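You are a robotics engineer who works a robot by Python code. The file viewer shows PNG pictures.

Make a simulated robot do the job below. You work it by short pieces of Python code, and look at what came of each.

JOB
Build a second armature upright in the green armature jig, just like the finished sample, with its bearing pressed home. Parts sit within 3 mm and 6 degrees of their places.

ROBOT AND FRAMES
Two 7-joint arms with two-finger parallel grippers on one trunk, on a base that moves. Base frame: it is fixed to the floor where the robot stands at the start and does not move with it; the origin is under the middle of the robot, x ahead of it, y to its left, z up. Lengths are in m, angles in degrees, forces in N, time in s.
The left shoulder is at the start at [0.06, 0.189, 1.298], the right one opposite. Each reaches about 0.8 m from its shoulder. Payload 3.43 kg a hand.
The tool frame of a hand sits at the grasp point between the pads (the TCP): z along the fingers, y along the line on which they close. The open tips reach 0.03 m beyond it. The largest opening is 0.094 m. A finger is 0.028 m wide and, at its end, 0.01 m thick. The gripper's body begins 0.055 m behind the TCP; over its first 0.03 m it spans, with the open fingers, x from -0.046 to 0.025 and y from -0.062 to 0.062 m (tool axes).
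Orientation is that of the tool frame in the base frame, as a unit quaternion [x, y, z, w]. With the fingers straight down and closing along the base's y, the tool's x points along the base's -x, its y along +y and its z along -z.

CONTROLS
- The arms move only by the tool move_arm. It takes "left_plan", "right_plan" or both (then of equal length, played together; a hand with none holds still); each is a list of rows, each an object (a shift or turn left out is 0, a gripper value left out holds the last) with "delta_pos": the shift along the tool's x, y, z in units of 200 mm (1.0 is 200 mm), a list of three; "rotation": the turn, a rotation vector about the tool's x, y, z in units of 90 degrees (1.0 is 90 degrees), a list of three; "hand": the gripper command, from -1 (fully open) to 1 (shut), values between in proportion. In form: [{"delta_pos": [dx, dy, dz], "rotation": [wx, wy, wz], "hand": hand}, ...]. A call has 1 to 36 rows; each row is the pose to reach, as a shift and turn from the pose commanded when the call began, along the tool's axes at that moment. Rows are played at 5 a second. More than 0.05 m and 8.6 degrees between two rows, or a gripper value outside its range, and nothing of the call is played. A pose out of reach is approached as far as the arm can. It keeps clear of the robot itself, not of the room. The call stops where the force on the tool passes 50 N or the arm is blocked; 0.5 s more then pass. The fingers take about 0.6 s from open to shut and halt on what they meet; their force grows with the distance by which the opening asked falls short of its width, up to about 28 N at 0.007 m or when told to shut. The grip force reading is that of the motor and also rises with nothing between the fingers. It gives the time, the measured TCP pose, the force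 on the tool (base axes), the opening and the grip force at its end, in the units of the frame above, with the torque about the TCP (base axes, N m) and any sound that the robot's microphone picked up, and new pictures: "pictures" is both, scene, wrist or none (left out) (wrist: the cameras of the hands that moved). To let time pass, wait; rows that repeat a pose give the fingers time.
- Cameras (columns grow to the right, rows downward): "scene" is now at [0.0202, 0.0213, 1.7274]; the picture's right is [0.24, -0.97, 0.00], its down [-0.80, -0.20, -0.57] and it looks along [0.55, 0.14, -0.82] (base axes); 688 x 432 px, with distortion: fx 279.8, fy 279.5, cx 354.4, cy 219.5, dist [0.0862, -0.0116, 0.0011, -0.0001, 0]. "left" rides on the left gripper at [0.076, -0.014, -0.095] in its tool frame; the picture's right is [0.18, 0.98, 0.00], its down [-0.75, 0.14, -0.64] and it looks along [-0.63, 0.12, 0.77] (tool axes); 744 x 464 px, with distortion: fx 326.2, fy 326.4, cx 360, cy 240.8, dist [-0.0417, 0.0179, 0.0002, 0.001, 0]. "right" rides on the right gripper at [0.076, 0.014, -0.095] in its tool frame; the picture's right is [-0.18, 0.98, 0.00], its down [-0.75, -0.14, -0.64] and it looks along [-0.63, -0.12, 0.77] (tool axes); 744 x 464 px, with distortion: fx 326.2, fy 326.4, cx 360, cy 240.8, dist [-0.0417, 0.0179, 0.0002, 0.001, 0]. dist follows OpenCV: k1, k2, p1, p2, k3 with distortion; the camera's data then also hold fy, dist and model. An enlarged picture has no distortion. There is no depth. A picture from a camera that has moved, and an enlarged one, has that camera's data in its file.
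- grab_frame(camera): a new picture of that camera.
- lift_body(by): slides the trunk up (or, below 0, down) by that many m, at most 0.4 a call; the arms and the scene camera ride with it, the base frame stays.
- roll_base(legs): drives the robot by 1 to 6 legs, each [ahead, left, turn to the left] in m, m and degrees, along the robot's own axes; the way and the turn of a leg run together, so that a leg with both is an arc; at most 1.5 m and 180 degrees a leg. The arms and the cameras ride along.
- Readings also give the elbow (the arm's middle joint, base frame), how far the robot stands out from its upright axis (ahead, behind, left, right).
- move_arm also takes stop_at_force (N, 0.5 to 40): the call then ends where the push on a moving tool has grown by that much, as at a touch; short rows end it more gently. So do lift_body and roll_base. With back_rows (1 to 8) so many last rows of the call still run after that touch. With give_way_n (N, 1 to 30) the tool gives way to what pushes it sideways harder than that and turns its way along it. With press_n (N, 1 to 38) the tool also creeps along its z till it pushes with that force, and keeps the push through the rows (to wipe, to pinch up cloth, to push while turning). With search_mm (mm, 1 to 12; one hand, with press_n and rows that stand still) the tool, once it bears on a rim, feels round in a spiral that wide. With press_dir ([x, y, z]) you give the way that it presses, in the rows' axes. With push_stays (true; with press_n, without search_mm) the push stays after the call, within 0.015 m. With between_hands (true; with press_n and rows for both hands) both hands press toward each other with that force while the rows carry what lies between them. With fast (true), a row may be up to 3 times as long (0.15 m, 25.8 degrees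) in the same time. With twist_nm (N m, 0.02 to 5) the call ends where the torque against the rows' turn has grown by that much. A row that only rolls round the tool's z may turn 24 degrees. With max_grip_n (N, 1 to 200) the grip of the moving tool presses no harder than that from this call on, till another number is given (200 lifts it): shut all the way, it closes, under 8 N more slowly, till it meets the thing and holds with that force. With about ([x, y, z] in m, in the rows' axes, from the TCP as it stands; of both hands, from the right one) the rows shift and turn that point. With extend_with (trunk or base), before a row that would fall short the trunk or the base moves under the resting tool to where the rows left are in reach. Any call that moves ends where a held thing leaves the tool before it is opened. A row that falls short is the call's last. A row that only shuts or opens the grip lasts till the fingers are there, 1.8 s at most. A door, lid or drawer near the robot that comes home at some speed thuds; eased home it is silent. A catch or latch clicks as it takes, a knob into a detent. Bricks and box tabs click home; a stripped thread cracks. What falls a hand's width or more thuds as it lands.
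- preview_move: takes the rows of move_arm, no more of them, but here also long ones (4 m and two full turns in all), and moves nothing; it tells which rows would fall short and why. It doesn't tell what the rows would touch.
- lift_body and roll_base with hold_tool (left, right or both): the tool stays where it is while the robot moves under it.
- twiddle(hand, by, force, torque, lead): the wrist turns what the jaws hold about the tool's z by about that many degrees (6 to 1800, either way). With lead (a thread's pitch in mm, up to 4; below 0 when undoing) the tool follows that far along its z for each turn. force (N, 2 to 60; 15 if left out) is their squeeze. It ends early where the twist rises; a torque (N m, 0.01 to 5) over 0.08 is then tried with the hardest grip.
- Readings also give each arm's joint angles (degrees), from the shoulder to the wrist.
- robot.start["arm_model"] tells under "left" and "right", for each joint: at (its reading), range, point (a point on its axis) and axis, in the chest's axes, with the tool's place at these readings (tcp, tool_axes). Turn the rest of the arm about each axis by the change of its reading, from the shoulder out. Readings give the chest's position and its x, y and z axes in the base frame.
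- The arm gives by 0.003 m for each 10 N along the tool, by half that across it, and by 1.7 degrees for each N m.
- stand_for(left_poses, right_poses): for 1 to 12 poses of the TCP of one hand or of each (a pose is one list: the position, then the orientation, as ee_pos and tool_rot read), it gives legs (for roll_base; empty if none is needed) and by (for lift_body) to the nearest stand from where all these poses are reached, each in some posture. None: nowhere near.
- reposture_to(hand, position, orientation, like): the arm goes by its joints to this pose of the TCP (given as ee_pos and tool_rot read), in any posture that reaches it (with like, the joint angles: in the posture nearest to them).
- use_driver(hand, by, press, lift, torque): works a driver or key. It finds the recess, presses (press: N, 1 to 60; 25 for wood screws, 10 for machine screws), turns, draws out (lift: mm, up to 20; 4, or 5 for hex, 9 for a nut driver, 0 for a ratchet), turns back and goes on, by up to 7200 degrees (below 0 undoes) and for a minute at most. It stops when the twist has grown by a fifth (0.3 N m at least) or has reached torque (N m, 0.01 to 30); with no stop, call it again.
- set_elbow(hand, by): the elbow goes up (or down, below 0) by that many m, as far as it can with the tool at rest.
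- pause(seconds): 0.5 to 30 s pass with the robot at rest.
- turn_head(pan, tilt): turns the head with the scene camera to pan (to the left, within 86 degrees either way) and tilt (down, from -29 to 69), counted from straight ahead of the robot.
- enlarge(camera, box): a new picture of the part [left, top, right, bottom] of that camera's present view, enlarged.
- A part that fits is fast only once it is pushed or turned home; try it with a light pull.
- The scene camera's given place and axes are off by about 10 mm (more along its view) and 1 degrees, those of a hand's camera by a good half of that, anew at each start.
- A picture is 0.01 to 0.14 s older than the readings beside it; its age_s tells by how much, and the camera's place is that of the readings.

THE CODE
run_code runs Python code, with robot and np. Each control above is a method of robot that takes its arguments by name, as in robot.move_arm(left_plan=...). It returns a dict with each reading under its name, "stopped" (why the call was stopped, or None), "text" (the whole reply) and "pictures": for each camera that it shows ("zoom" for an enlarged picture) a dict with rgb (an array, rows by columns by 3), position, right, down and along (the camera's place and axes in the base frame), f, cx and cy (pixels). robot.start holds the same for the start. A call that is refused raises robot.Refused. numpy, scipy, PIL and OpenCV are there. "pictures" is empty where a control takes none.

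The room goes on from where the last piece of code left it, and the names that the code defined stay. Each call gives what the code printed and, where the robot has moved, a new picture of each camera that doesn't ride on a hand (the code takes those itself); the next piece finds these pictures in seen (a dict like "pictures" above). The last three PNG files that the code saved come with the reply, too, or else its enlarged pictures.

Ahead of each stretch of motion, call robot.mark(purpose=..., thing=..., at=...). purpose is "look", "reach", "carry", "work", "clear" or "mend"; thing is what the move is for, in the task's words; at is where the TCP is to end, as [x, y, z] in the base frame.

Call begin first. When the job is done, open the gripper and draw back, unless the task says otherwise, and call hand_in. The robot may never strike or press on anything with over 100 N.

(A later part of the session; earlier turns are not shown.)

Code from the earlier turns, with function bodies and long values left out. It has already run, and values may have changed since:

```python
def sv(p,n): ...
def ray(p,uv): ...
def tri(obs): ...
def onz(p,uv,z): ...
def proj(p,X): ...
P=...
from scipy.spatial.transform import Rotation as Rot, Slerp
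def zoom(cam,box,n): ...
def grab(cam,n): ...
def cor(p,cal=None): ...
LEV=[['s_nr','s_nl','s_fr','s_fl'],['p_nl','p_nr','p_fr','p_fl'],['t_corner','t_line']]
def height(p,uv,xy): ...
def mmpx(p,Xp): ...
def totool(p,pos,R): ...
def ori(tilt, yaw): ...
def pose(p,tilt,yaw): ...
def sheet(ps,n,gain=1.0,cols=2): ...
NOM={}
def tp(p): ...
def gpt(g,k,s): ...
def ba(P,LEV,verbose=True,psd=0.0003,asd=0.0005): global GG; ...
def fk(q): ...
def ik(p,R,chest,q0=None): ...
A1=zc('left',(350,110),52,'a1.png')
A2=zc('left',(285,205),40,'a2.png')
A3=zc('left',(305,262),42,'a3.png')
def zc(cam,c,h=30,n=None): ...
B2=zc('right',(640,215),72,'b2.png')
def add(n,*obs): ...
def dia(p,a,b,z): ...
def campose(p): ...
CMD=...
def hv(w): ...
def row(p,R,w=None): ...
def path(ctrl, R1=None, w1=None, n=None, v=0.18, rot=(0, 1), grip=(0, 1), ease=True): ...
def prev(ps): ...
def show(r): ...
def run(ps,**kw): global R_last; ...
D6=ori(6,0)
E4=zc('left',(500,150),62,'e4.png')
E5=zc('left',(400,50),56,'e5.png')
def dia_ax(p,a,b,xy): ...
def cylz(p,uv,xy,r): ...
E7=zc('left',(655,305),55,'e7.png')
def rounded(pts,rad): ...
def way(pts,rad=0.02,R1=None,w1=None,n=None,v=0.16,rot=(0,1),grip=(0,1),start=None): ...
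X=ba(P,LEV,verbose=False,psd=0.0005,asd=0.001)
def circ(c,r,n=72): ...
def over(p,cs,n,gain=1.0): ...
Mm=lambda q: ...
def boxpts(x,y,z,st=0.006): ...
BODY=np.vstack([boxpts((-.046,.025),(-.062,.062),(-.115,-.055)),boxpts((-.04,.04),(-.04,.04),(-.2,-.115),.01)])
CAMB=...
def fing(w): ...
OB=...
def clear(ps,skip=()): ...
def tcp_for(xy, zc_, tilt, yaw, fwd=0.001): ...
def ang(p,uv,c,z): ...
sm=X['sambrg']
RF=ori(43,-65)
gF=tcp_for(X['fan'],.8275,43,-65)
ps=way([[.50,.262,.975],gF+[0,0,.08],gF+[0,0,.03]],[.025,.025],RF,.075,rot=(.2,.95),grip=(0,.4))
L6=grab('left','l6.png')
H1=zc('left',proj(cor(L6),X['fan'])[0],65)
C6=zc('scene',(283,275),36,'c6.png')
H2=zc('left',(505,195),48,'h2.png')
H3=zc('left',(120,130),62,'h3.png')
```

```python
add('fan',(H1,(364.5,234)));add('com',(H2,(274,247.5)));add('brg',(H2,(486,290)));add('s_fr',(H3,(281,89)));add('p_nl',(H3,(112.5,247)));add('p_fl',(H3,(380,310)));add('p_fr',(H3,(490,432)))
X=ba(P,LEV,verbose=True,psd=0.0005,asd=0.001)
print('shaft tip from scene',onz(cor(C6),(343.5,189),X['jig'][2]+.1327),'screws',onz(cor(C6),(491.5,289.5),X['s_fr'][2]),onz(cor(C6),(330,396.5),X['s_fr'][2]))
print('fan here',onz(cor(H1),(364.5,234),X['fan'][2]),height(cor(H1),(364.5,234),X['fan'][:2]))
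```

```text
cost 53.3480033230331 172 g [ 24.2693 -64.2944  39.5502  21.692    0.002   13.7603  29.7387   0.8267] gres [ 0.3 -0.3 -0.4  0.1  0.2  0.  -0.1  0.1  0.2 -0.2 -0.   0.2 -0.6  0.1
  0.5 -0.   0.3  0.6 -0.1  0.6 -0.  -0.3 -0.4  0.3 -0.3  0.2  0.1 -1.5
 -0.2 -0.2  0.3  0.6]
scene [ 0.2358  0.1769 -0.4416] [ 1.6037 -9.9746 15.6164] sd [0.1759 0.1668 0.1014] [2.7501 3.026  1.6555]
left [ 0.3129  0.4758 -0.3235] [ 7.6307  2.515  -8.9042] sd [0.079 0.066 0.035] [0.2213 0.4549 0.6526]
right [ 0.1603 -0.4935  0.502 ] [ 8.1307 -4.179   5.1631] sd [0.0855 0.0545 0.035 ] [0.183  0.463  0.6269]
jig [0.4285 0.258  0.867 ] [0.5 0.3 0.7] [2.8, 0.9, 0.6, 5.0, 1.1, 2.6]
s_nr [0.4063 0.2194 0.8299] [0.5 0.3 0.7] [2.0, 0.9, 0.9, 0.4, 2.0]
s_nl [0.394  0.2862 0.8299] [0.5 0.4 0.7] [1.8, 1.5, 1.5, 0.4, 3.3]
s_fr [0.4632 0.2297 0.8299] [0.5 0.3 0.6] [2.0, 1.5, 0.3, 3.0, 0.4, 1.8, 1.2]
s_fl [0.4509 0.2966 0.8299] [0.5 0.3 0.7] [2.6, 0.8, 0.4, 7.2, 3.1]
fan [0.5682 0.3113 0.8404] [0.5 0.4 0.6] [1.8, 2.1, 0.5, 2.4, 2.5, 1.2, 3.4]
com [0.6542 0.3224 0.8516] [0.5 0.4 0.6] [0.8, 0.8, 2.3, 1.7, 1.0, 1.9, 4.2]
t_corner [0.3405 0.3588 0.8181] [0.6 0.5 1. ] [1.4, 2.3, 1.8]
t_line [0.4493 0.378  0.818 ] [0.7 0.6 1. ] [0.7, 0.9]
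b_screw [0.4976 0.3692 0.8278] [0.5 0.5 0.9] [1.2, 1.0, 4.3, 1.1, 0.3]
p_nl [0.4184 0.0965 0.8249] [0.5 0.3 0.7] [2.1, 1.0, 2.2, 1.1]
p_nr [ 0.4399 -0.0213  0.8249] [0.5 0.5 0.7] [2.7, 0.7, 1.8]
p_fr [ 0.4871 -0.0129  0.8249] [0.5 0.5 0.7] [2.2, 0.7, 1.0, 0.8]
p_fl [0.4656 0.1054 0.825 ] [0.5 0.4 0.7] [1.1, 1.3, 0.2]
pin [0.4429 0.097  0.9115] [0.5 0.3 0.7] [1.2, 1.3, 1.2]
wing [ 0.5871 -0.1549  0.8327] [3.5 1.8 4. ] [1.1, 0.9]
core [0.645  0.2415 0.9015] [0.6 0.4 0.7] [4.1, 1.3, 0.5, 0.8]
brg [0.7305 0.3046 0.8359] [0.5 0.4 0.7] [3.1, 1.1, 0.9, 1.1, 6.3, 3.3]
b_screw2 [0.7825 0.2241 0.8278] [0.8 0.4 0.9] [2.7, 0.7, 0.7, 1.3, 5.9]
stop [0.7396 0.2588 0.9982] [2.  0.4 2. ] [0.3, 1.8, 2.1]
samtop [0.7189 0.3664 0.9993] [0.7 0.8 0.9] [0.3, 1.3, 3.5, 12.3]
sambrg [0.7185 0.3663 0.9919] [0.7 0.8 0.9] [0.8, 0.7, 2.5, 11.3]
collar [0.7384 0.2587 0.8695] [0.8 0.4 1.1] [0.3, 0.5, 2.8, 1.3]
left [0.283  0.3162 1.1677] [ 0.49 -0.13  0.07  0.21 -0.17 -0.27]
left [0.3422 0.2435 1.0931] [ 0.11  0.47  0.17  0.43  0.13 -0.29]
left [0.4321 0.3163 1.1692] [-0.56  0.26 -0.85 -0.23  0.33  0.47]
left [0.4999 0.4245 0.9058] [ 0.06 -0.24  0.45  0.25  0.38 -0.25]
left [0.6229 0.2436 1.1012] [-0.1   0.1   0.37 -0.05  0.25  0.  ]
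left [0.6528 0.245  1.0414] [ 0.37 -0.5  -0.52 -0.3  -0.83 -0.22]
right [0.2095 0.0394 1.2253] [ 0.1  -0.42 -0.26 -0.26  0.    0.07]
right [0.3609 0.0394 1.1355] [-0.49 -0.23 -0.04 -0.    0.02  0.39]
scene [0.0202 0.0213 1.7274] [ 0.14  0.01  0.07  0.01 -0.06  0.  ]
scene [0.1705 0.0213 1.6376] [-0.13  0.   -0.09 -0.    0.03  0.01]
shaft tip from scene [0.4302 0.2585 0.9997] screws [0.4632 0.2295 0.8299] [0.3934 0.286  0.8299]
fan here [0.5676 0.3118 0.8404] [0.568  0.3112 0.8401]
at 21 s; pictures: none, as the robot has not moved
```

```python
gF=tcp_for([.5682,.3114],.8287,43,-65)
ps=way([gF],R1=RF,w1=.068,n=4)+[(gF,RF,0.0),(gF,RF,0.0)]
r=run(ps,max_grip_n=16)
L7=grab('left','l7.png'); print(campose(L7)[0])
H5=zc('left',proj(cor(L7),X['fan'])[0],65); over(H5,[(X['fan'],.0085,(255,0,0)),(X['fan']-[0,0,.014],.027,(255,255,0))],'h5.png',1.5)
B7=zc('right',(650,170),50,'b7.png')
```

```text
t 23.2 stop None pos [0.564, 0.3224, 0.861] cmd [0.5635 0.3216 0.8602] F [0.7, -0.2, -0.5] T [0.03, 0.01, 0.0] w 0.0548 g 16.1 q [41.3, 42.9, 64.7, 48.4, 54.0, 53.8, -151.1] chest [0.1523, -0.0, 1.2098]
  rot err [0.14 0.11 0.16]
  extra {'left_mean force': [-0.38, -0.08, -0.17], 'right_mean force': [0.07, 0.19, 0.06], "left joints allow a turn about the tool's z of": [20.0, -340.0]}
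[0.5638 0.3211 0.8602]
at 23 s; pictures: scene, l7.png, h5.png, b7.png
```

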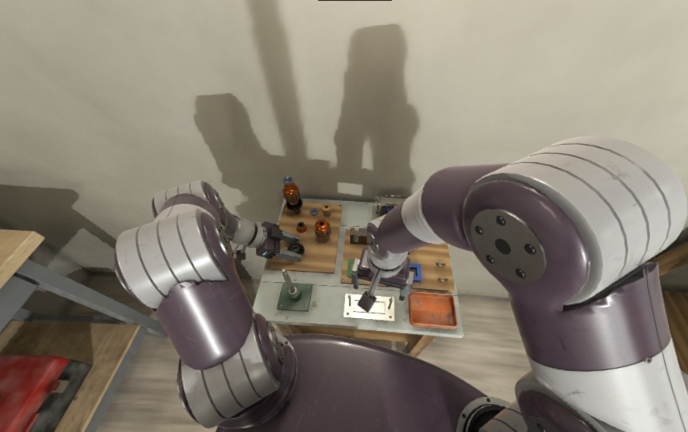

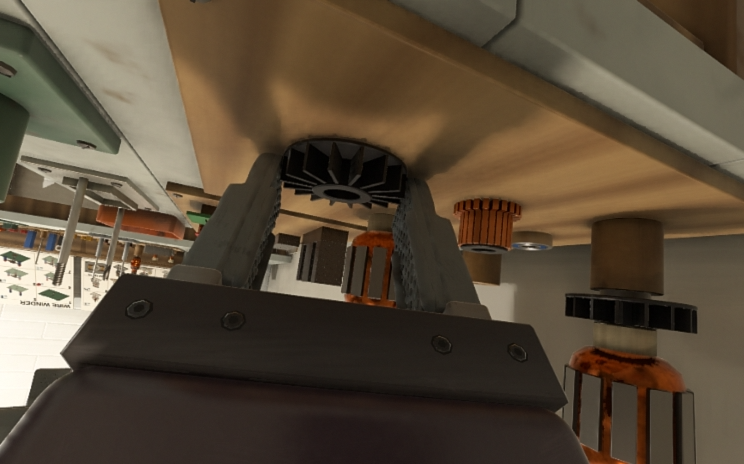

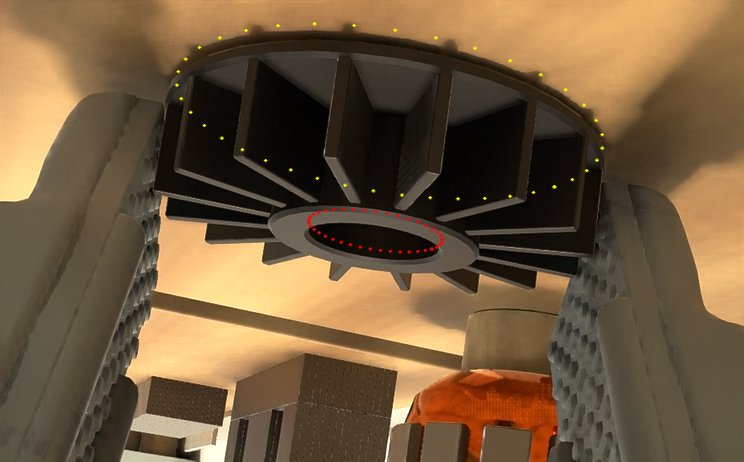

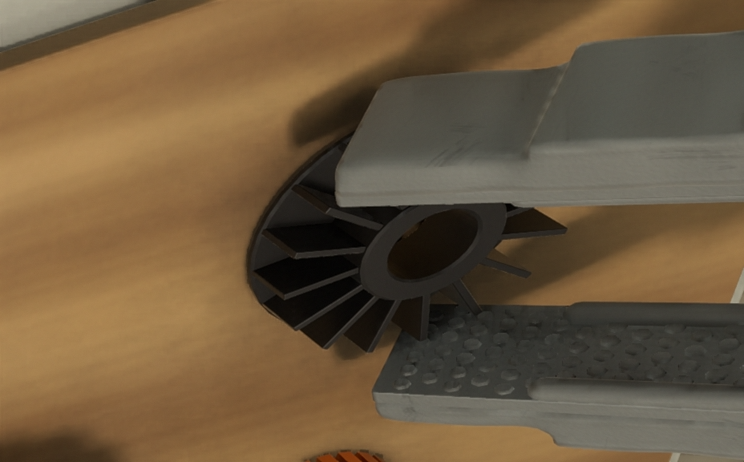

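```python
f7,e=tri([(cor(H5),(373,240)),(cor(B7),(432,245))]); print(f7,e)
print('right only',onz(cor(B7),(432,245),X['fan'][2]),'before',onz(cor(B2),(484.5,95),X['fan'][2]),B7['position'],B2['position'])
pc,Rc=campose(L7); FT=Rc.T@(f7-pc); print('fan top in tool',FT, np.degrees(Rot.from_matrix(Rc@RF.T).as_rotvec()))
JG=np.array([.4288,.2581]);OB['shaft']=(*JG,.007,.87,.9997);OB['jig']=(*JG,.02,.82,.867)
RF2=ori(43,-73)
def tcp_part(xy,ztop,R,T): return np.array([xy[0],xy[1],ztop])-R@T
hF=tcp_part(JG,1.0+.014+.014,RF2,FT)
ps=way([gF+[0,0,.05],hF+[.075,.028,.012],hF+[0,0,.012],hF],[.03,.04,(.03,.011)],RF2,rot=(.1,.9))
rest=[(tcp_part(JG,z,RF2,FT),RF2,None) for z in(.99,.95,.91,.883)]
clear(ps+rest);prev(ps+rest)
for a in ps: print(a[0]+a[1]@FT)
```

```text
[0.5681 0.3109 0.8413] [0.2966 0.2966]
right only [0.5683 0.3114 0.8404] before [0.568  0.312  0.8404] [0.3609 0.0394 1.1353] [0.3609 0.0394 1.1355]
fan top in tool [ 0.0047 -0.0004  0.0214] [ 0.1823  0.1167 -0.0727]
{('body', 'shaft'): (8, 14.7), ('fing', 'shaft'): (-7, 13.3), ('fing', 'jig'): (3, 15.0), ('fing', 'board'): (9, 1.0)}
every row is in reach
[0.5678 0.3113 0.8481]
[0.5677 0.3112 0.8666]
[0.5641 0.3098 0.8939]
[0.5529 0.3054 0.9259]
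[0.5381 0.2995 0.9606]
[0.5227 0.2935 0.9965]
[0.5028 0.2858 1.0277]
[0.4731 0.2746 1.0397]
[0.4471 0.2649 1.0396]
[0.4309 0.2589 1.0341]
[0.4288 0.2581 1.028 ]
at 23 s; pictures: scene
```

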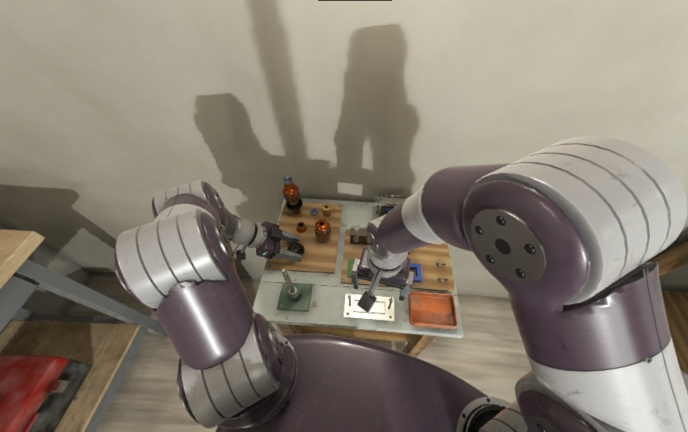

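```python
CMD['w']=.055
ps=way([gF+[0,0,.05],hF+[.075,.028,.012],hF+[0,0,.012],hF],[.03,.04,(.03,.011)],RF2,rot=(.1,.9),n=14)
clear(ps+rest)
robot.mark(purpose='carry',thing='fan',at=[float(v) for v in rest[-1][0]])
r=run(ps)
L8=grab('left','l8.png'); pc,Rc=campose(L8); print(pc,pc+Rc@FT)
H6=zc('left',proj(cor(L8),[*JG,1.008])[0],70); over(H6,[(pc+Rc@FT,.0085,(255,0,0)),([*JG,.9997],.00375,(255,255,0))],'h6.png',1.3)
sc=grab('scene','tmp.png')
C7=zc('scene',proj(cor(sc),[*JG,.97])[0],30,'c7.png')
import os; os.remove('tmp.png')
```

```text
{('body', 'shaft'): (8, 17.7), ('fing', 'shaft'): (20, 15.7), ('fing', 'jig'): (8, 18.0), ('fing', 'com'): (29, 1.0), ('fing', 'board'): (7, 1.0)}
t 26.4 stop None pos [0.4254, 0.2707, 1.0468] cmd [0.4259 0.2689 1.0469] F [-0.5, 0.7, -0.8] T [-0.03, -0.03, -0.03] w 0.0548 g 15.9 q [50.9, 11.2, 36.2, 117.5, 45.3, 52.6, -164.2] chest [0.1509, 0.0007, 1.2128]
  rot err [-0.2   0.05 -0.16]
  extra {"left joints allow a turn about the tool's z of": [10.0, -340.0]}
[0.4254 0.2696 1.0479] [0.4283 0.2588 1.029 ]
at 26 s; pictures: scene, l8.png, h6.png, c7.png
```

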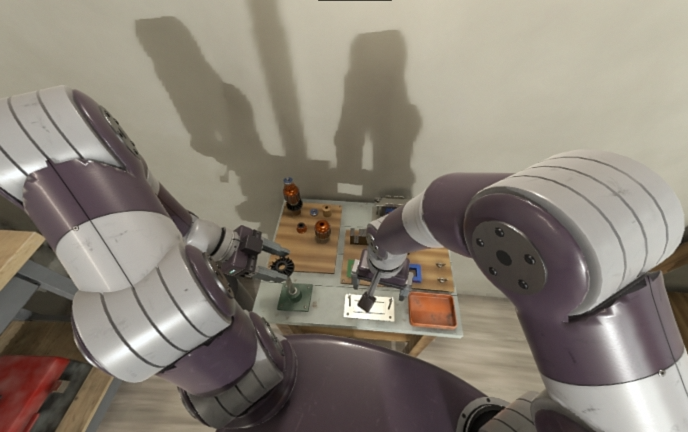

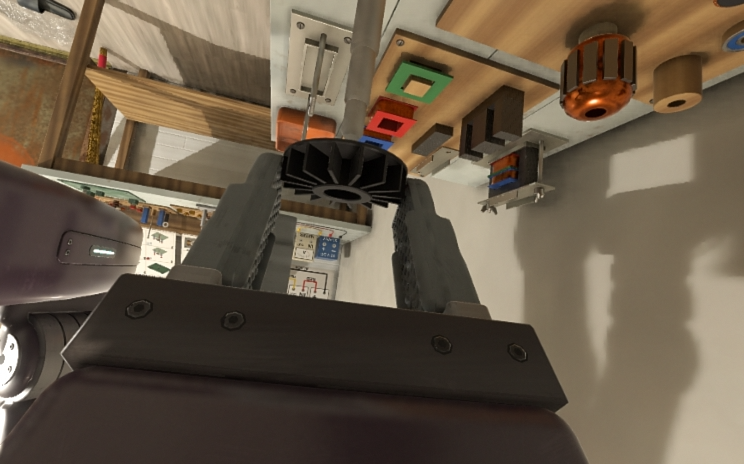

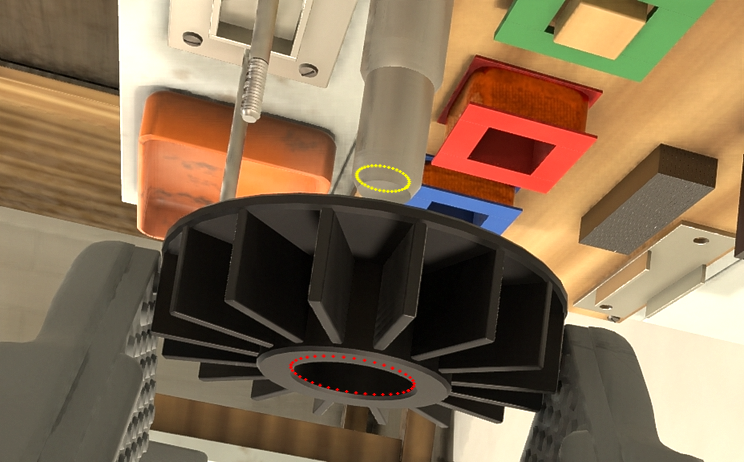

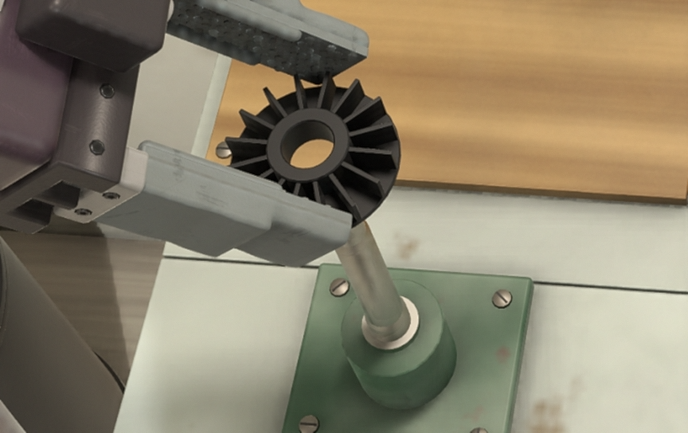

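```python
print('tip',tri([(cor(H6),(385,194)),(cor(C6),(343.5,189))]))
print('fan',tri([(cor(H6),(352,380)),(cor(C7),(307,144))]))
print('screw chk',onz(cor(C7),(502,298),X['s_fr'][2]),X['s_fr'],proj(cor(H6),[X['p_nr'],X['p_fr'],X['pin']]))
H7=zc('left',(360,70),70)
over(H7,[([*JG,z],r_,(255,255,0)) for z,r_ in((.998,.005),(.984,.006),(.957,.007),(.94,.007))],'h7.png')
```

```text
tip (array([0.4295, 0.2578, 1.0017]), array([0.0833, 0.0833]))
fan (array([0.4287, 0.2582, 1.0295]), array([0.1357, 0.1357]))
screw chk [0.4634 0.2298 0.8299] [0.4632 0.2297 0.8299] [[191.7877  38.1886]
 [307.2343  69.6512]
 [248.905  115.1603]]
at 26 s; pictures: h7.png
```

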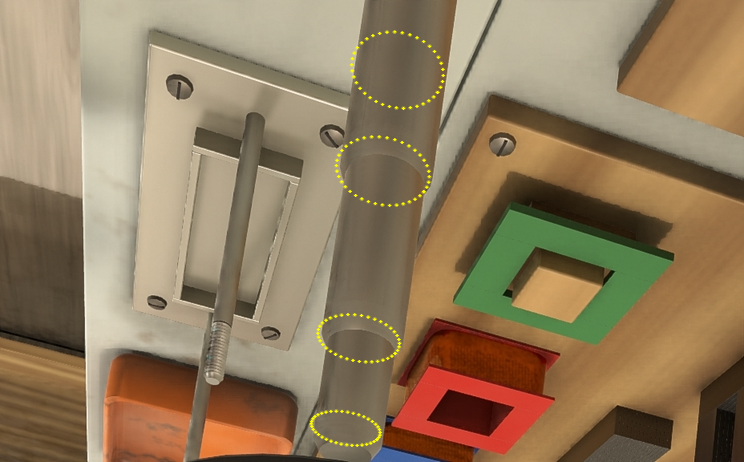

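```python
p=CMD['p'].copy()
ps=[(p-[0,0,d],RF2,None) for d in list(np.arange(.005,.141,.005))+[.143,.145,.147]]
r=run(ps,stop_at_force=5)
L9=grab('left','l9.png'); pc,Rc=campose(L9); print(pc,pc+Rc@FT)
H8=zc('left',proj(cor(L9),pc+Rc@FT-[0,0,.01])[0],70);sheet([H8],'h8.png',1.5,1)
B8=zc('right',(680,50),50,'b8.png')
```

```text
t 33.2 stop stopped in row 31 (left hand): the force on the tool changed by as much as was asked; the commanded pose now lies on the row's line, as far along as the tool got pos [0.4249, 0.2695, 0.9044] cmd [0.4251 0.2689 0.904 ] F [-0.4, 1.2, -0.7] T [0.05, 0.01, 0.02] w 0.0548 g 16.4 q [50.7, 19.5, 72.2, 82.0, 51.2, 46.5, -172.8] chest [0.1525, 0.0009, 1.2101]
  rot err [0. 0. 0.]
  extra {"left joints allow a turn about the tool's z of": [10.0, -360.0], 'stopped in row 31 (left hand)': "the force on the tool changed by as much as was asked; the commanded pose now lies on the row's line, as far along as the tool got"}
[0.4254 0.2684 0.9037] [0.4283 0.2576 0.8848]
at 33 s; pictures: scene, l9.png, h8.png, b8.png
```

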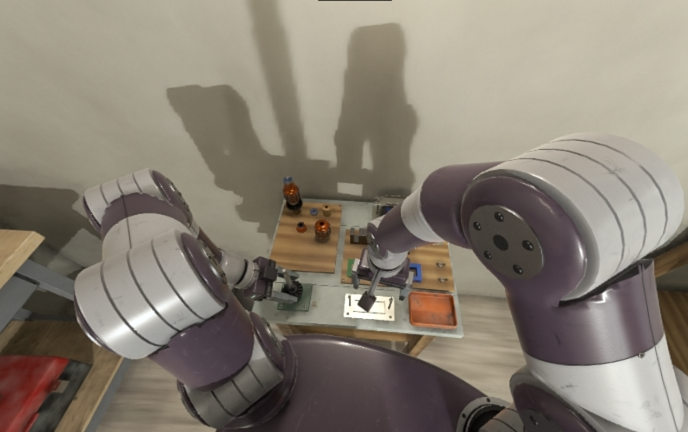

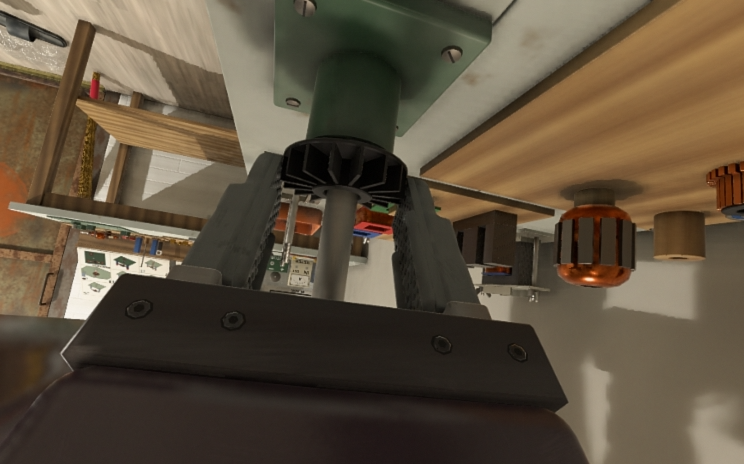

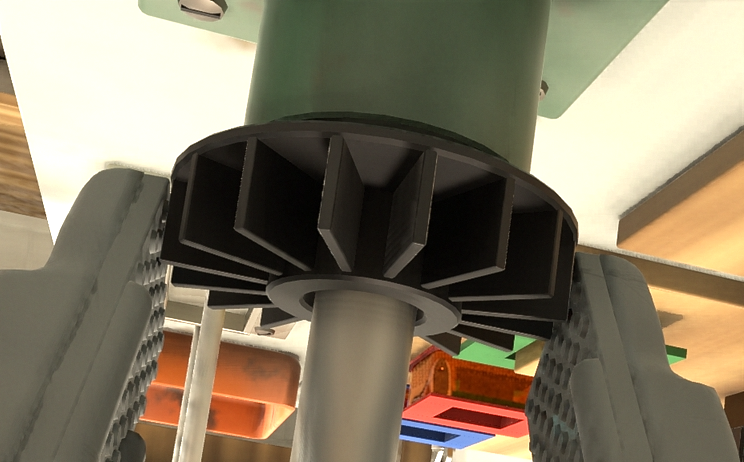

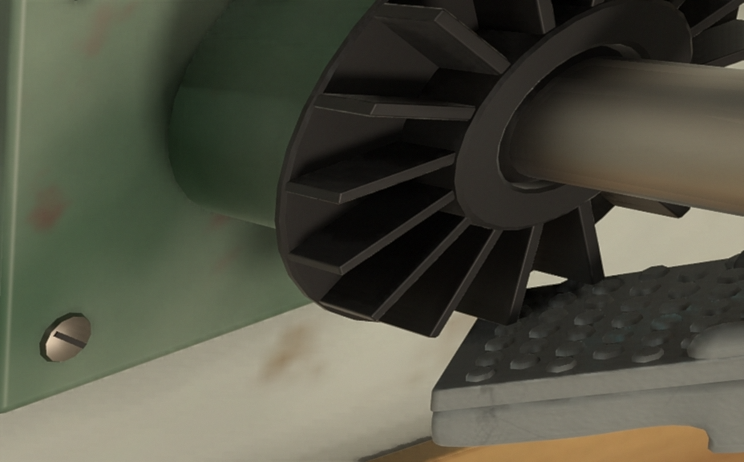

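```python
CMD['p']=np.array([.4259,.2689,.9037]);CMD['R']=RF2
OB['fan']=(*JG,.0275,.87,.885);OB['shaft']=(*JG,.007,.87,1.002)
RC=ori(0,-19.5);gC=np.array([X['core'][0],X['core'][1],.8995])
p=CMD['p'].copy();back=p-RF2[:,2]*.085
st0=(p,RF2,.076)
ps=way([back,[.56,.30,.985],gC+[0,0,.075],gC+[0,0,.045]],[.025,.04,.02],RC,.08,rot=(.2,.9),start=st0,n=20)
clear([st0]+ps+[(gC,RC,None)]); r=prev([st0]+ps+[(gC,RC,None),(gC+[0,0,.1],RC,None),([*JG,1.10],RC,None),([*JG,.955],RC,None)])
```

```text
{('body', 'shaft'): (8, 1.0), ('fing', 'shaft'): (3, 9.0), ('fing', 'jig'): (18, 1.0), ('fing', 'core'): (11, 21.3), ('fing', 'com'): (22, 22.0), ('fing', 'fan'): (10, 1.3)}
every row is in reach
at 33 s; pictures: scene
```

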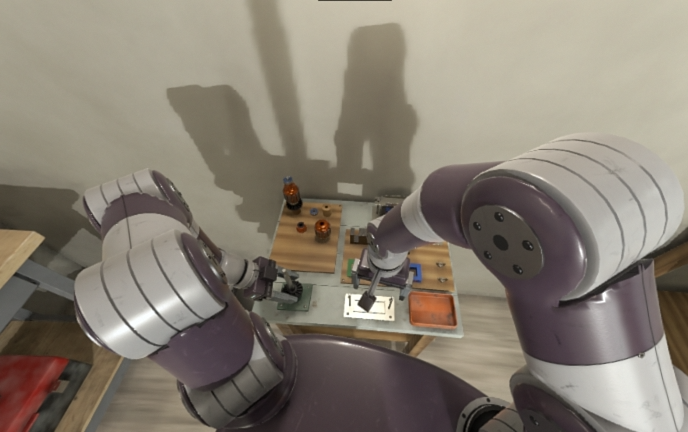

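```python
back=p-RF2[:,2]*.105
ps=way([back,[.55,.315,.99],gC+[0,0,.075],gC+[0,0,.045]],[.025,.04,.02],RC,.08,rot=(.25,.92),start=st0,n=20)
clear([st0]+ps+[(gC,RC,None)]); r=prev([st0]+ps)
if 'short' not in r['text']:
    robot.mark(purpose='clear',thing='fan',at=[float(v) for v in p])
    r=run([st0],max_grip_n=200)
    robot.mark(purpose='reach',thing='wound core',at=[float(v) for v in gC])
    r=run(ps)
    L10=grab('left','l10.png'); pc,Rc=campose(L10); print(pc)
    I1=zc('left',proj(cor(L10),X['core']-[0,0,.02])[0],80); over(I1,[(X['core'],.0075,(0,255,0)),(X['core']-[0,0,.014],.027,(255,255,0))],'i1.png')
    C8=zc('scene',(291,283),26,'c8.png')
```

```text
{('body', 'shaft'): (8, 1.0), ('fing', 'shaft'): (15, 9.7), ('fing', 'jig'): (18, 1.0), ('fing', 'core'): (11, 21.3), ('fing', 'com'): (22, 22.0), ('fing', 'fan'): (10, 1.3)}
every row is in reach
t 33.7 stop None pos [0.4252, 0.2711, 0.9033] cmd [0.4259 0.2689 0.9037] F [0.8, 0.7, -0.2] T [0.0, 0.01, 0.0] w 0.0756 g 0.0 q [50.8, 19.6, 72.1, 82.0, 50.9, 46.6, -172.7] chest [0.1525, 0.0008, 1.2102]
  rot err [0.03 0.07 0.03]
  extra {'left_mean force': [0.1, 0.1, -0.05], 'right_mean force': [0.03, -0.54, 0.16], "left joints allow a turn about the tool's z of": [10.0, -360.0]}
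t 38.2 stop None pos [0.6441, 0.242, 0.9444] cmd [0.645  0.2415 0.9445] F [-0.7, 0.0, -1.0] T [0.03, -0.02, 0.01] w 0.0786 g 0.1 q [6.7, 38.8, 29.8, 78.7, -0.4, 32.5, -26.0] chest [0.152, -0.0001, 1.2111]
  rot err [ 0.09 -0.13 -0.08]
  extra {"left joints allow a turn about the tool's z of": [140.0, -190.0]}
[0.6446 0.2407 0.9436]
at 38 s; pictures: scene, l10.png, i1.png, c8.png
```

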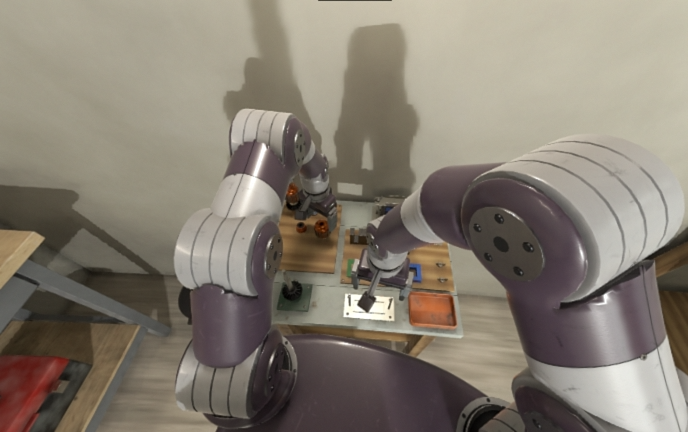

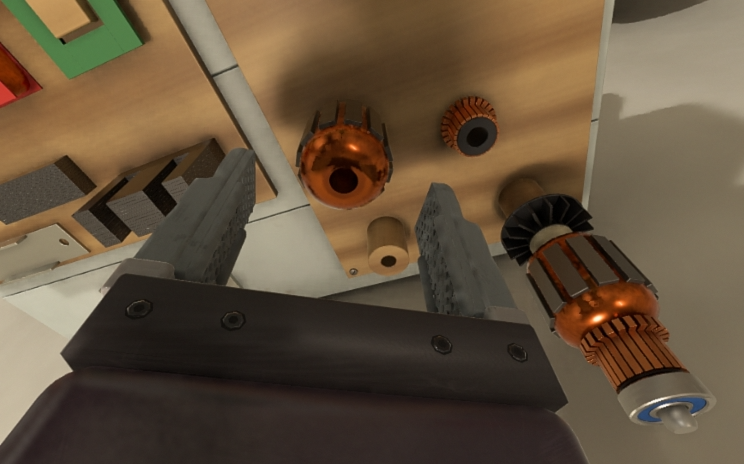

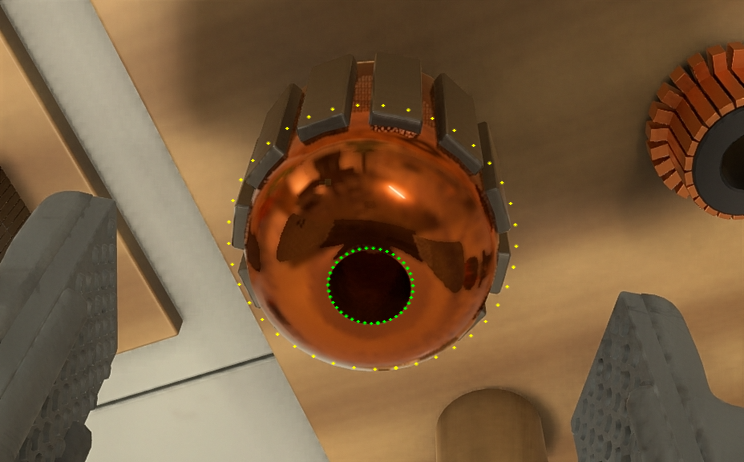

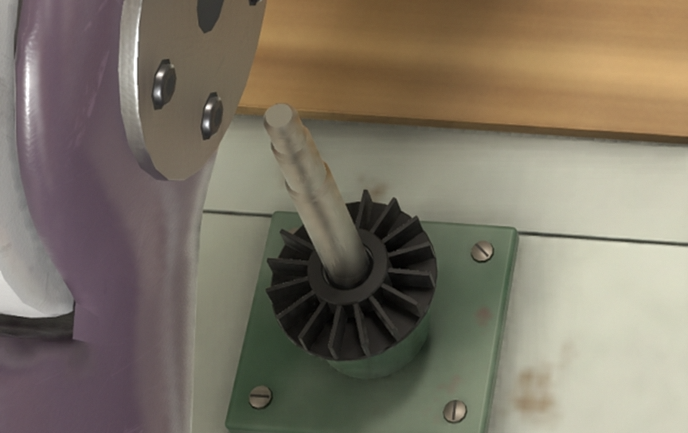

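```python
def tip_from(pic,uv,scr,z=1.0017):
    off=np.mean([X[k]-onz(cor(pic),u,X[k][2]) for k,u in scr.items()],0); return onz(cor(pic),uv,z)+off*.85,off
print(tip_from(C8,(278,114.5),{'s_fr':(483,251),'s_nr':(455,411),'s_nl':(260,397)}))
gC=np.array([.6451,.2417,.9])
ps=way([gC],R1=RC,w1=.068,n=4,grip=(.5,1))+[(gC,RC,0.0),(gC,RC,0.0)]
r=run(ps); CMD['w']=r['left_gripper_width']
L11=grab('left','l11.png'); pc,Rc=campose(L11); print(pc)
I2=zc('left',proj(cor(L11),X['core']-[0,0,.02])[0],90); over(I2,[(X['core'],.0075,(0,255,0))],'i2.png')
```

```text
(array([0.4292, 0.2578, 1.0017]), array([0.0001, 0.0001, 0.    ]))
t 40.5 stop None pos [0.6445, 0.2426, 0.8999] cmd [0.6451 0.2417 0.9   ] F [-0.6, 0.7, -0.2] T [0.06, -0.06, 0.01] w 0.0519 g 27.9 q [6.8, 45.1, 31.0, 75.1, -0.4, 28.7, -26.0] chest [0.1522, 0.0002, 1.2111]
  rot err [ 0.11 -0.02 -0.08]
  extra {'left_mean force': [-0.46, 0.7, 0.18], 'right_mean force': [-0.26, 0.19, -0.07], "left joints allow a turn about the tool's z of": [140.0, -190.0]}
[0.6435 0.242  0.8985]
at 41 s; pictures: scene, l11.png, i2.png
```

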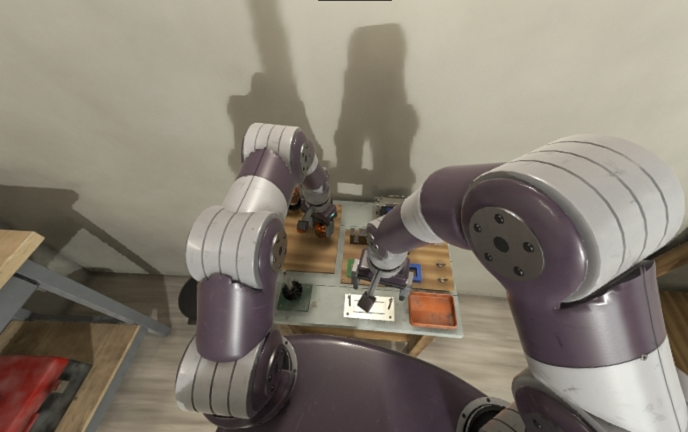

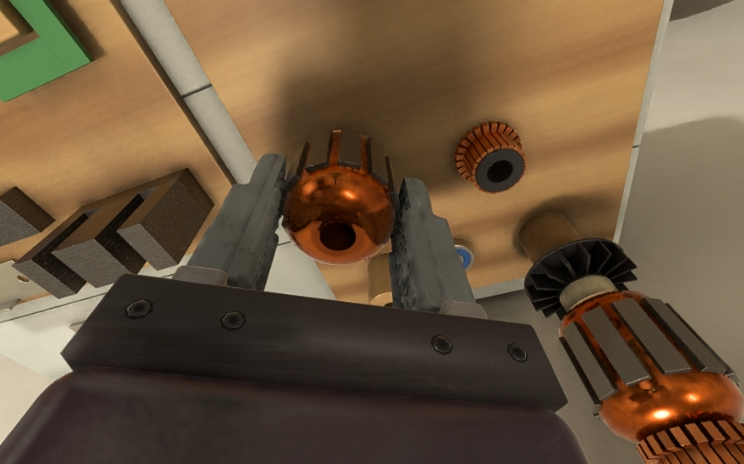

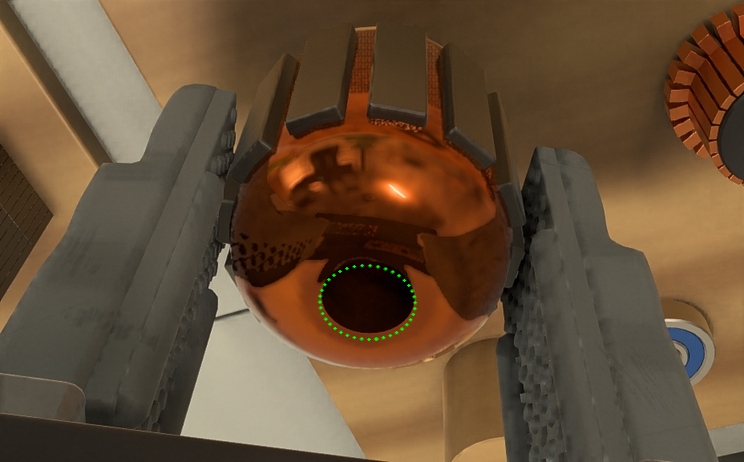

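```python
hC=np.array([.4293,.2579,1.087])
ps=way([gC+[0,0,.06],hC+[.075,0,.012],hC+[0,0,.012],hC],[.035,.04,(.03,.011)],RC,n=15)
rest=[([hC[0],hC[1],z],RC,None) for z in(1.04,1.0,.957)]
clear(ps+rest,skip=('core',)); r=prev(ps+rest)
print(np.array([a[0]-[0,0,.0733] for a in ps]))
if 'short' not in r['text']:
    robot.mark(purpose='carry',thing='wound core',at=[.429,.258,.958])
    r=run(ps)
    L12=grab('left','l12.png'); pc,Rc=campose(L12); print(pc)
    I3=zc('left',proj(cor(L11),X['core']-[0,0,.02])[0],90,'i3.png')
    C9=zc('scene',proj(cor(sc),[*JG,.99])[0],32,'c9.png')
```

```text
{('body', 'shaft'): (10, 18.0), ('fing', 'shaft'): (19, 16.3)}
every row is in reach
[[0.6451 0.2417 0.8309]
 [0.6451 0.2417 0.8428]
 [0.6446 0.2418 0.8612]
 [0.6389 0.2424 0.884 ]
 [0.624  0.2441 0.9073]
 [0.6023 0.2466 0.929 ]
 [0.5792 0.2493 0.9517]
 [0.5557 0.252  0.9749]
 [0.5327 0.2546 0.9977]
 [0.508  0.2567 1.0157]
 [0.4817 0.2577 1.0243]
 [0.4581 0.2579 1.0257]
 [0.4398 0.2579 1.0239]
 [0.43   0.2579 1.0178]
 [0.4293 0.2579 1.0137]]
t 44.5 stop None pos [0.4289, 0.2595, 1.0874] cmd [0.4293 0.2579 1.087 ] F [-0.3, 1.1, -6.3] T [0.03, 0.05, 0.02] w 0.0519 g 28.0 q [17.2, -8.1, 27.3, 130.7, -0.2, 30.1, -36.7] chest [0.1519, 0.0012, 1.2124]
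  rot err [ 0.15  0.21 -0.08]
  extra {"left joints allow a turn about the tool's z of": [130.0, -210.0]}
[0.4285 0.2573 1.0861]
at 45 s; pictures: scene, l12.png, i3.png, c9.png
```

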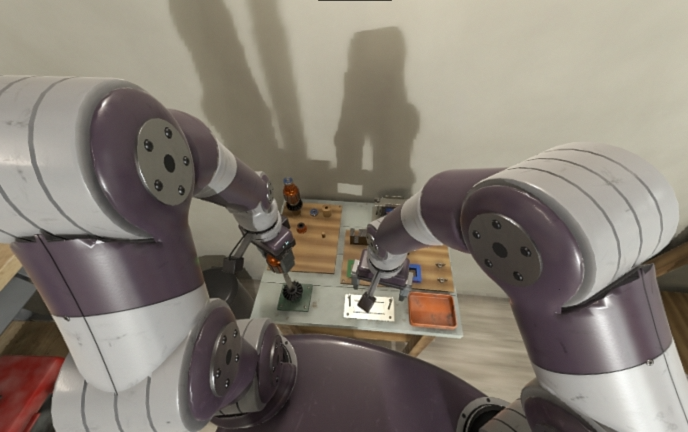

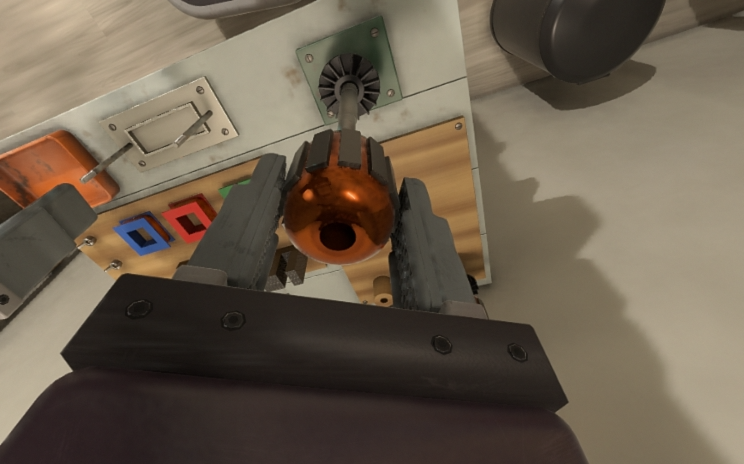

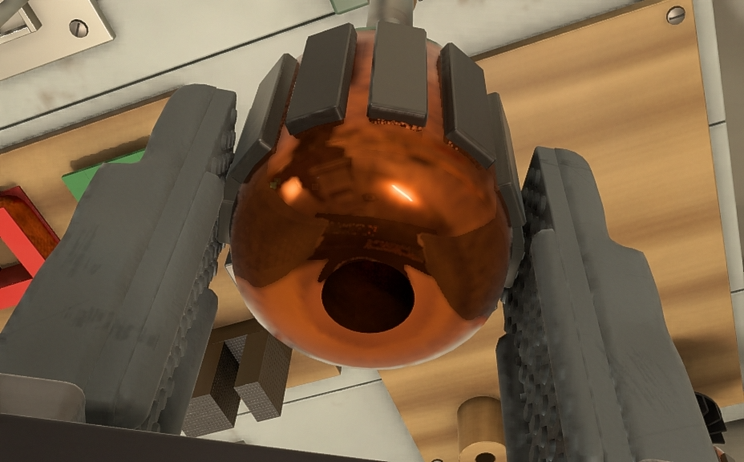

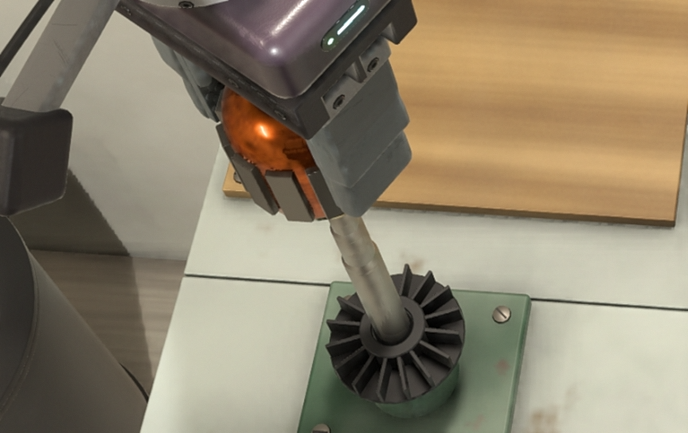

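```python
q=cor(tp(I3));o,d=ray(q,(368,294.5)); CT=o+d*(-.0018-o[2])/d[2]; print('core top in tool',CT)
def atcmd(p):
    q=dict(p); q['position']=CMD['p']+CMD['R']@NOM['left'][0]; q['right'],q['down'],q['along']=(CMD['R']@NOM['left'][1]).T; return q
I4=zc('left',(350,80),62)
over(atcmd(I4),[(X[k],.0036,(255,255,0)) for k in('s_fr','s_fl','s_nr','s_nl')]+[([.429,.2579,.95],.007,(255,0,0))],'i4.png')
C10=zc('scene',(315,222),26,'c10.png')
```

```text
core top in tool [-0.0007 -0.0001 -0.0018]
at 45 s; pictures: i4.png, c10.png
```

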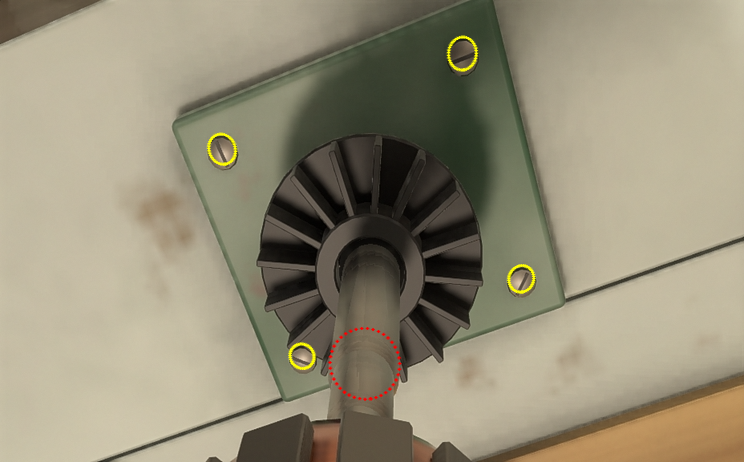

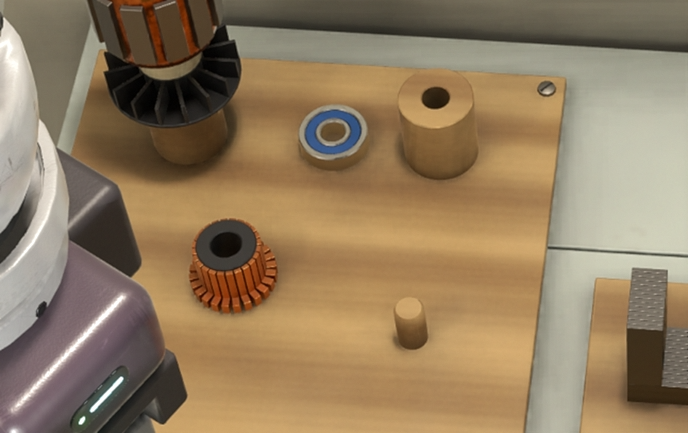

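```python
zs=list(np.arange(1.082,.9615,-.005))+[.959,.957,.955,.953]
ps=[([np.interp(z,[1.02,1.07],[.4287,.4293]),.258,z],RC,None) for z in zs]
r=run(ps,stop_at_force=8)
L13=grab('left','l13.png'); pc,Rc=campose(L13); print(pc)
B9=zc('right',(680,50),50,'b9.png')
```

```text
t 50.9 stop stopped in row 29 (left hand): the force on the tool changed by as much as was asked; the commanded pose now lies on the row's line, as far along as the tool got pos [0.4281, 0.2596, 0.9582] cmd [0.4284 0.2591 0.9577] F [-0.8, 0.4, -6.8] T [0.06, 0.06, -0.03] w 0.0519 g 27.2 q [17.3, 8.4, 46.8, 120.4, -2.2, 4.4, -34.8] chest [0.1521, 0.0023, 1.2114]
  rot err [0. 0. 0.]
  extra {"left joints allow a turn about the tool's z of": [300.0, -360.0], 'stopped in row 29 (left hand)': "the force on the tool changed by as much as was asked; the commanded pose now lies on the row's line, as far along as the tool got"}
[0.4287 0.2585 0.9572]
at 51 s; pictures: scene, l13.png, b9.png
```

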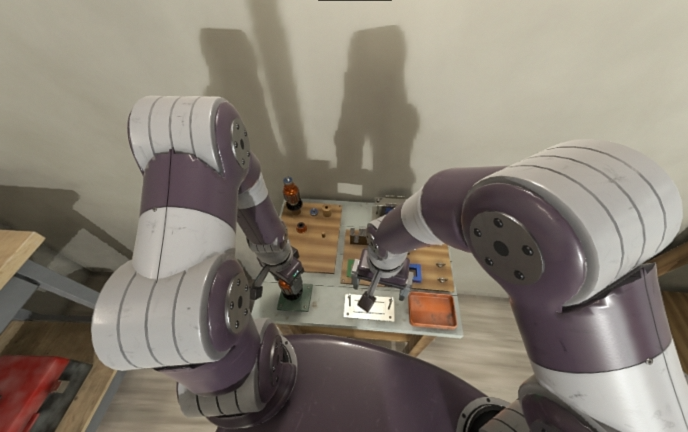

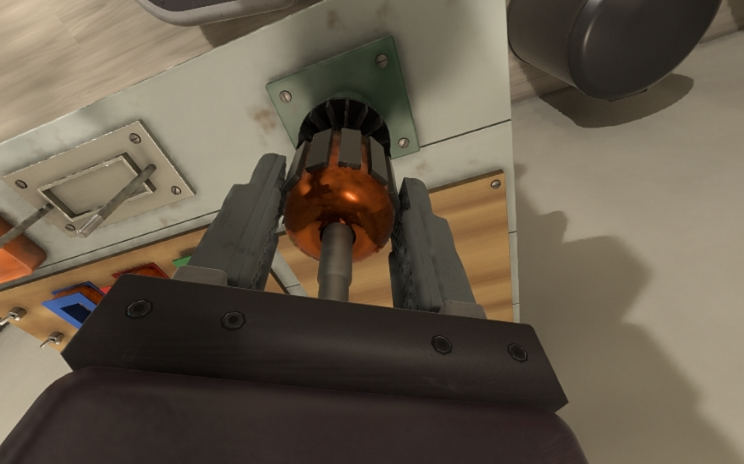

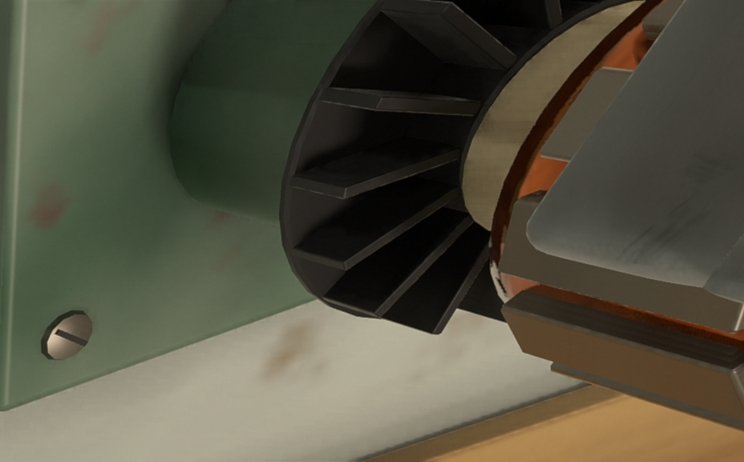

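```python
CMD['p']=np.array([.4287,.258,.9578]);CMD['R']=RC
OB.update({'core':(*JG,.0265,.885,.96),'peg':(.645,.2415,.007,.82,.85),'sample':(.7187,.3663,.0275,.82,.955),'sampletop':(.7187,.3663,.018,.82,.999),'holder':(.7384,.2587,.0165,.82,.866),'com':(.6542,.3224,.018,.82,.852),'board':(.6,.3,.5,.7,.8267)})
def cl1(p,R,w,keys):
    Q=np.vstack([BODY,CAMB,fing(w)])@R.T+p; out=[]
    for k in keys:
        x,y,r_,z0,z1=OB[k];dr=np.hypot(Q[:,0]-x,Q[:,1]-y)-r_;dz=Q[:,2]-z1
        out.append(int(round(1000*np.where((dr>0)&(dz>0),np.hypot(dr,dz),np.maximum(dr,dz)).min())))
    return out
print('bearing')
for yaw in(20,40,60,75,85,95,105):
    print(yaw,[(t,np.minimum(*[cl1(tcp_for(X['brg'],.828,t,yaw,.006),ori(t,yaw),w,['sample','holder']) for w in(.03,.042)]).tolist()) for t in(14,17,20,23,26,30,45)])
print('com')
for yaw in(-20,10,40,60,75):
    print(yaw,[(t,cl1(tcp_for(X['com'],.836,t,yaw,.011),ori(t,yaw),.048,['sample'])) for t in(0,10,15,20,25)])
```

```text
bearing
20 [(14, [-26, -12]), (17, [-27, -12]), (20, [-27, -12]), (23, [-27, -12]), (26, [-24, -11]), (30, [-21, -11]), (45, [-2, -9])]
40 [(14, [-26, -6]), (17, [-23, -8]), (20, [-18, -9]), (23, [-13, -10]), (26, [-7, -12]), (30, [-1, -13]), (45, [2, -16])]
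60 [(14, [-11, 4]), (17, [-6, 2]), (20, [-1, 1]), (23, [2, -1]), (26, [3, -3]), (30, [3, -5]), (45, [8, -12])]
75 [(14, [-3, 10]), (17, [3, 8]), (20, [8, 6]), (23, [9, 4]), (26, [10, 2]), (30, [11, -1]), (45, [15, -9])]
85 [(14, [1, 13]), (17, [6, 11]), (20, [12, 9]), (23, [13, 6]), (26, [14, 4]), (30, [15, 1]), (45, [19, -6])]
95 [(14, [3, 16]), (17, [9, 14]), (20, [14, 12]), (23, [16, 10]), (26, [17, 7]), (30, [18, 5]), (45, [22, -3])]
105 [(14, [4, 16]), (17, [9, 14]), (20, [14, 12]), (23, [17, 9]), (26, [17, 7]), (30, [18, 4]), (45, [22, -3])]
com
-20 [(0, [-25]), (10, [-15]), (15, [-7]), (20, [2]), (25, [11])]
10 [(0, [-5]), (10, [10]), (15, [19]), (20, [27]), (25, [29])]
40 [(0, [1]), (10, [17]), (15, [25]), (20, [34]), (25, [38])]
60 [(0, [-6]), (10, [9]), (15, [18]), (20, [26]), (25, [28])]
75 [(0, [-17]), (10, [-2]), (15, [7]), (20, [15]), (25, [20])]
at 51 s; pictures: none, as the robot has not moved
```

```python
RK=ori(17,60);gK=tcp_for(X['com'],.8358,17,60,.011)
p=CMD['p'].copy();st0=(p,RC,.076)
hd=-RC[:,0]
ps=way([p+hd*.075+[0,0,.025],gK+[-.015,-.012,.085],gK+[0,0,.032]],[.03,.03],RK,.05,rot=(.24,.95),grip=(.35,.9),start=st0,n=22)
hK=tcp_for(JG,1.02,17,60,.011)
rest=[(gK,RK,None),(gK+[0,0,.06],RK,None),(hK+[.08,0,.01],RK,None),(hK,RK,None),(hK-[0,0,.052],RK,None)]
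clear([st0]+ps+rest); r=prev([st0]+ps+rest)
if 'short' not in r['text']:
    robot.mark(purpose='clear',thing='wound core',at=[float(v) for v in p])
    r=run([st0])
```

```text
{('body', 'shaft'): (11, 1.0), ('body', 'sample'): (21, 23.7), ('fing', 'shaft'): (18, 28.0), ('fing', 'sample'): (27, 23.0), ('fing', 'core'): (8, 28.0), ('fing', 'com'): (7, 24.0), ('fing', 'board'): (9, 24.0)}
every row is in reach
t 51.5 stop None pos [0.4283, 0.2592, 0.9584] cmd [0.4287 0.258  0.9578] F [0.2, 0.2, -0.4] T [-0.01, 0.0, -0.01] w 0.076 g 0.0 q [17.3, 8.6, 46.7, 120.4, -1.7, 4.4, -35.3] chest [0.1518, 0.0018, 1.2116]
  rot err [ 0.15  0.21 -0.08]
  extra {'left_mean force': [-0.42, 0.22, -1.73], 'right_mean force': [-0.29, 0.22, 0.23], "left joints allow a turn about the tool's z of": [300.0, -360.0]}
at 51 s; pictures: scene
```

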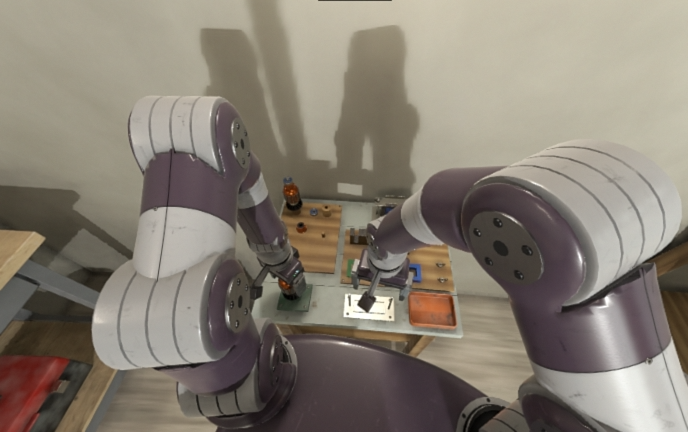

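```python
robot.mark(purpose='reach',thing='commutator',at=[float(v) for v in gK])
r=run(ps)
L14=grab('left','l14.png'); pc,Rc=campose(L14); print(pc)
J1=zc('left',proj(cor(L14),X['com'])[0],60); over(atcmd(J1),[(X['com'],.0065,(0,255,0)),(X['com']-[0,0,.025],.018,(255,255,0))],'j1.png')
C11=zc('scene',(291,283),26,'c11.png')
```

```text
t 56.0 stop None pos [0.6504, 0.3171, 0.9015] cmd [0.651  0.3169 0.9006] F [0.2, -0.4, 0.4] T [0.03, -0.01, -0.02] w 0.0496 g 0.1 q [10.4, 35.4, 51.2, 63.8, -35.7, 22.3, 82.0] chest [0.1525, 0.0019, 1.2115]
  rot err [-0.15  0.04  0.07]
  extra {"left joints allow a turn about the tool's z of": [270.0, -100.0]}
[0.6516 0.3158 0.9005]
at 56 s; pictures: scene, l14.png, j1.png, c11.png
```

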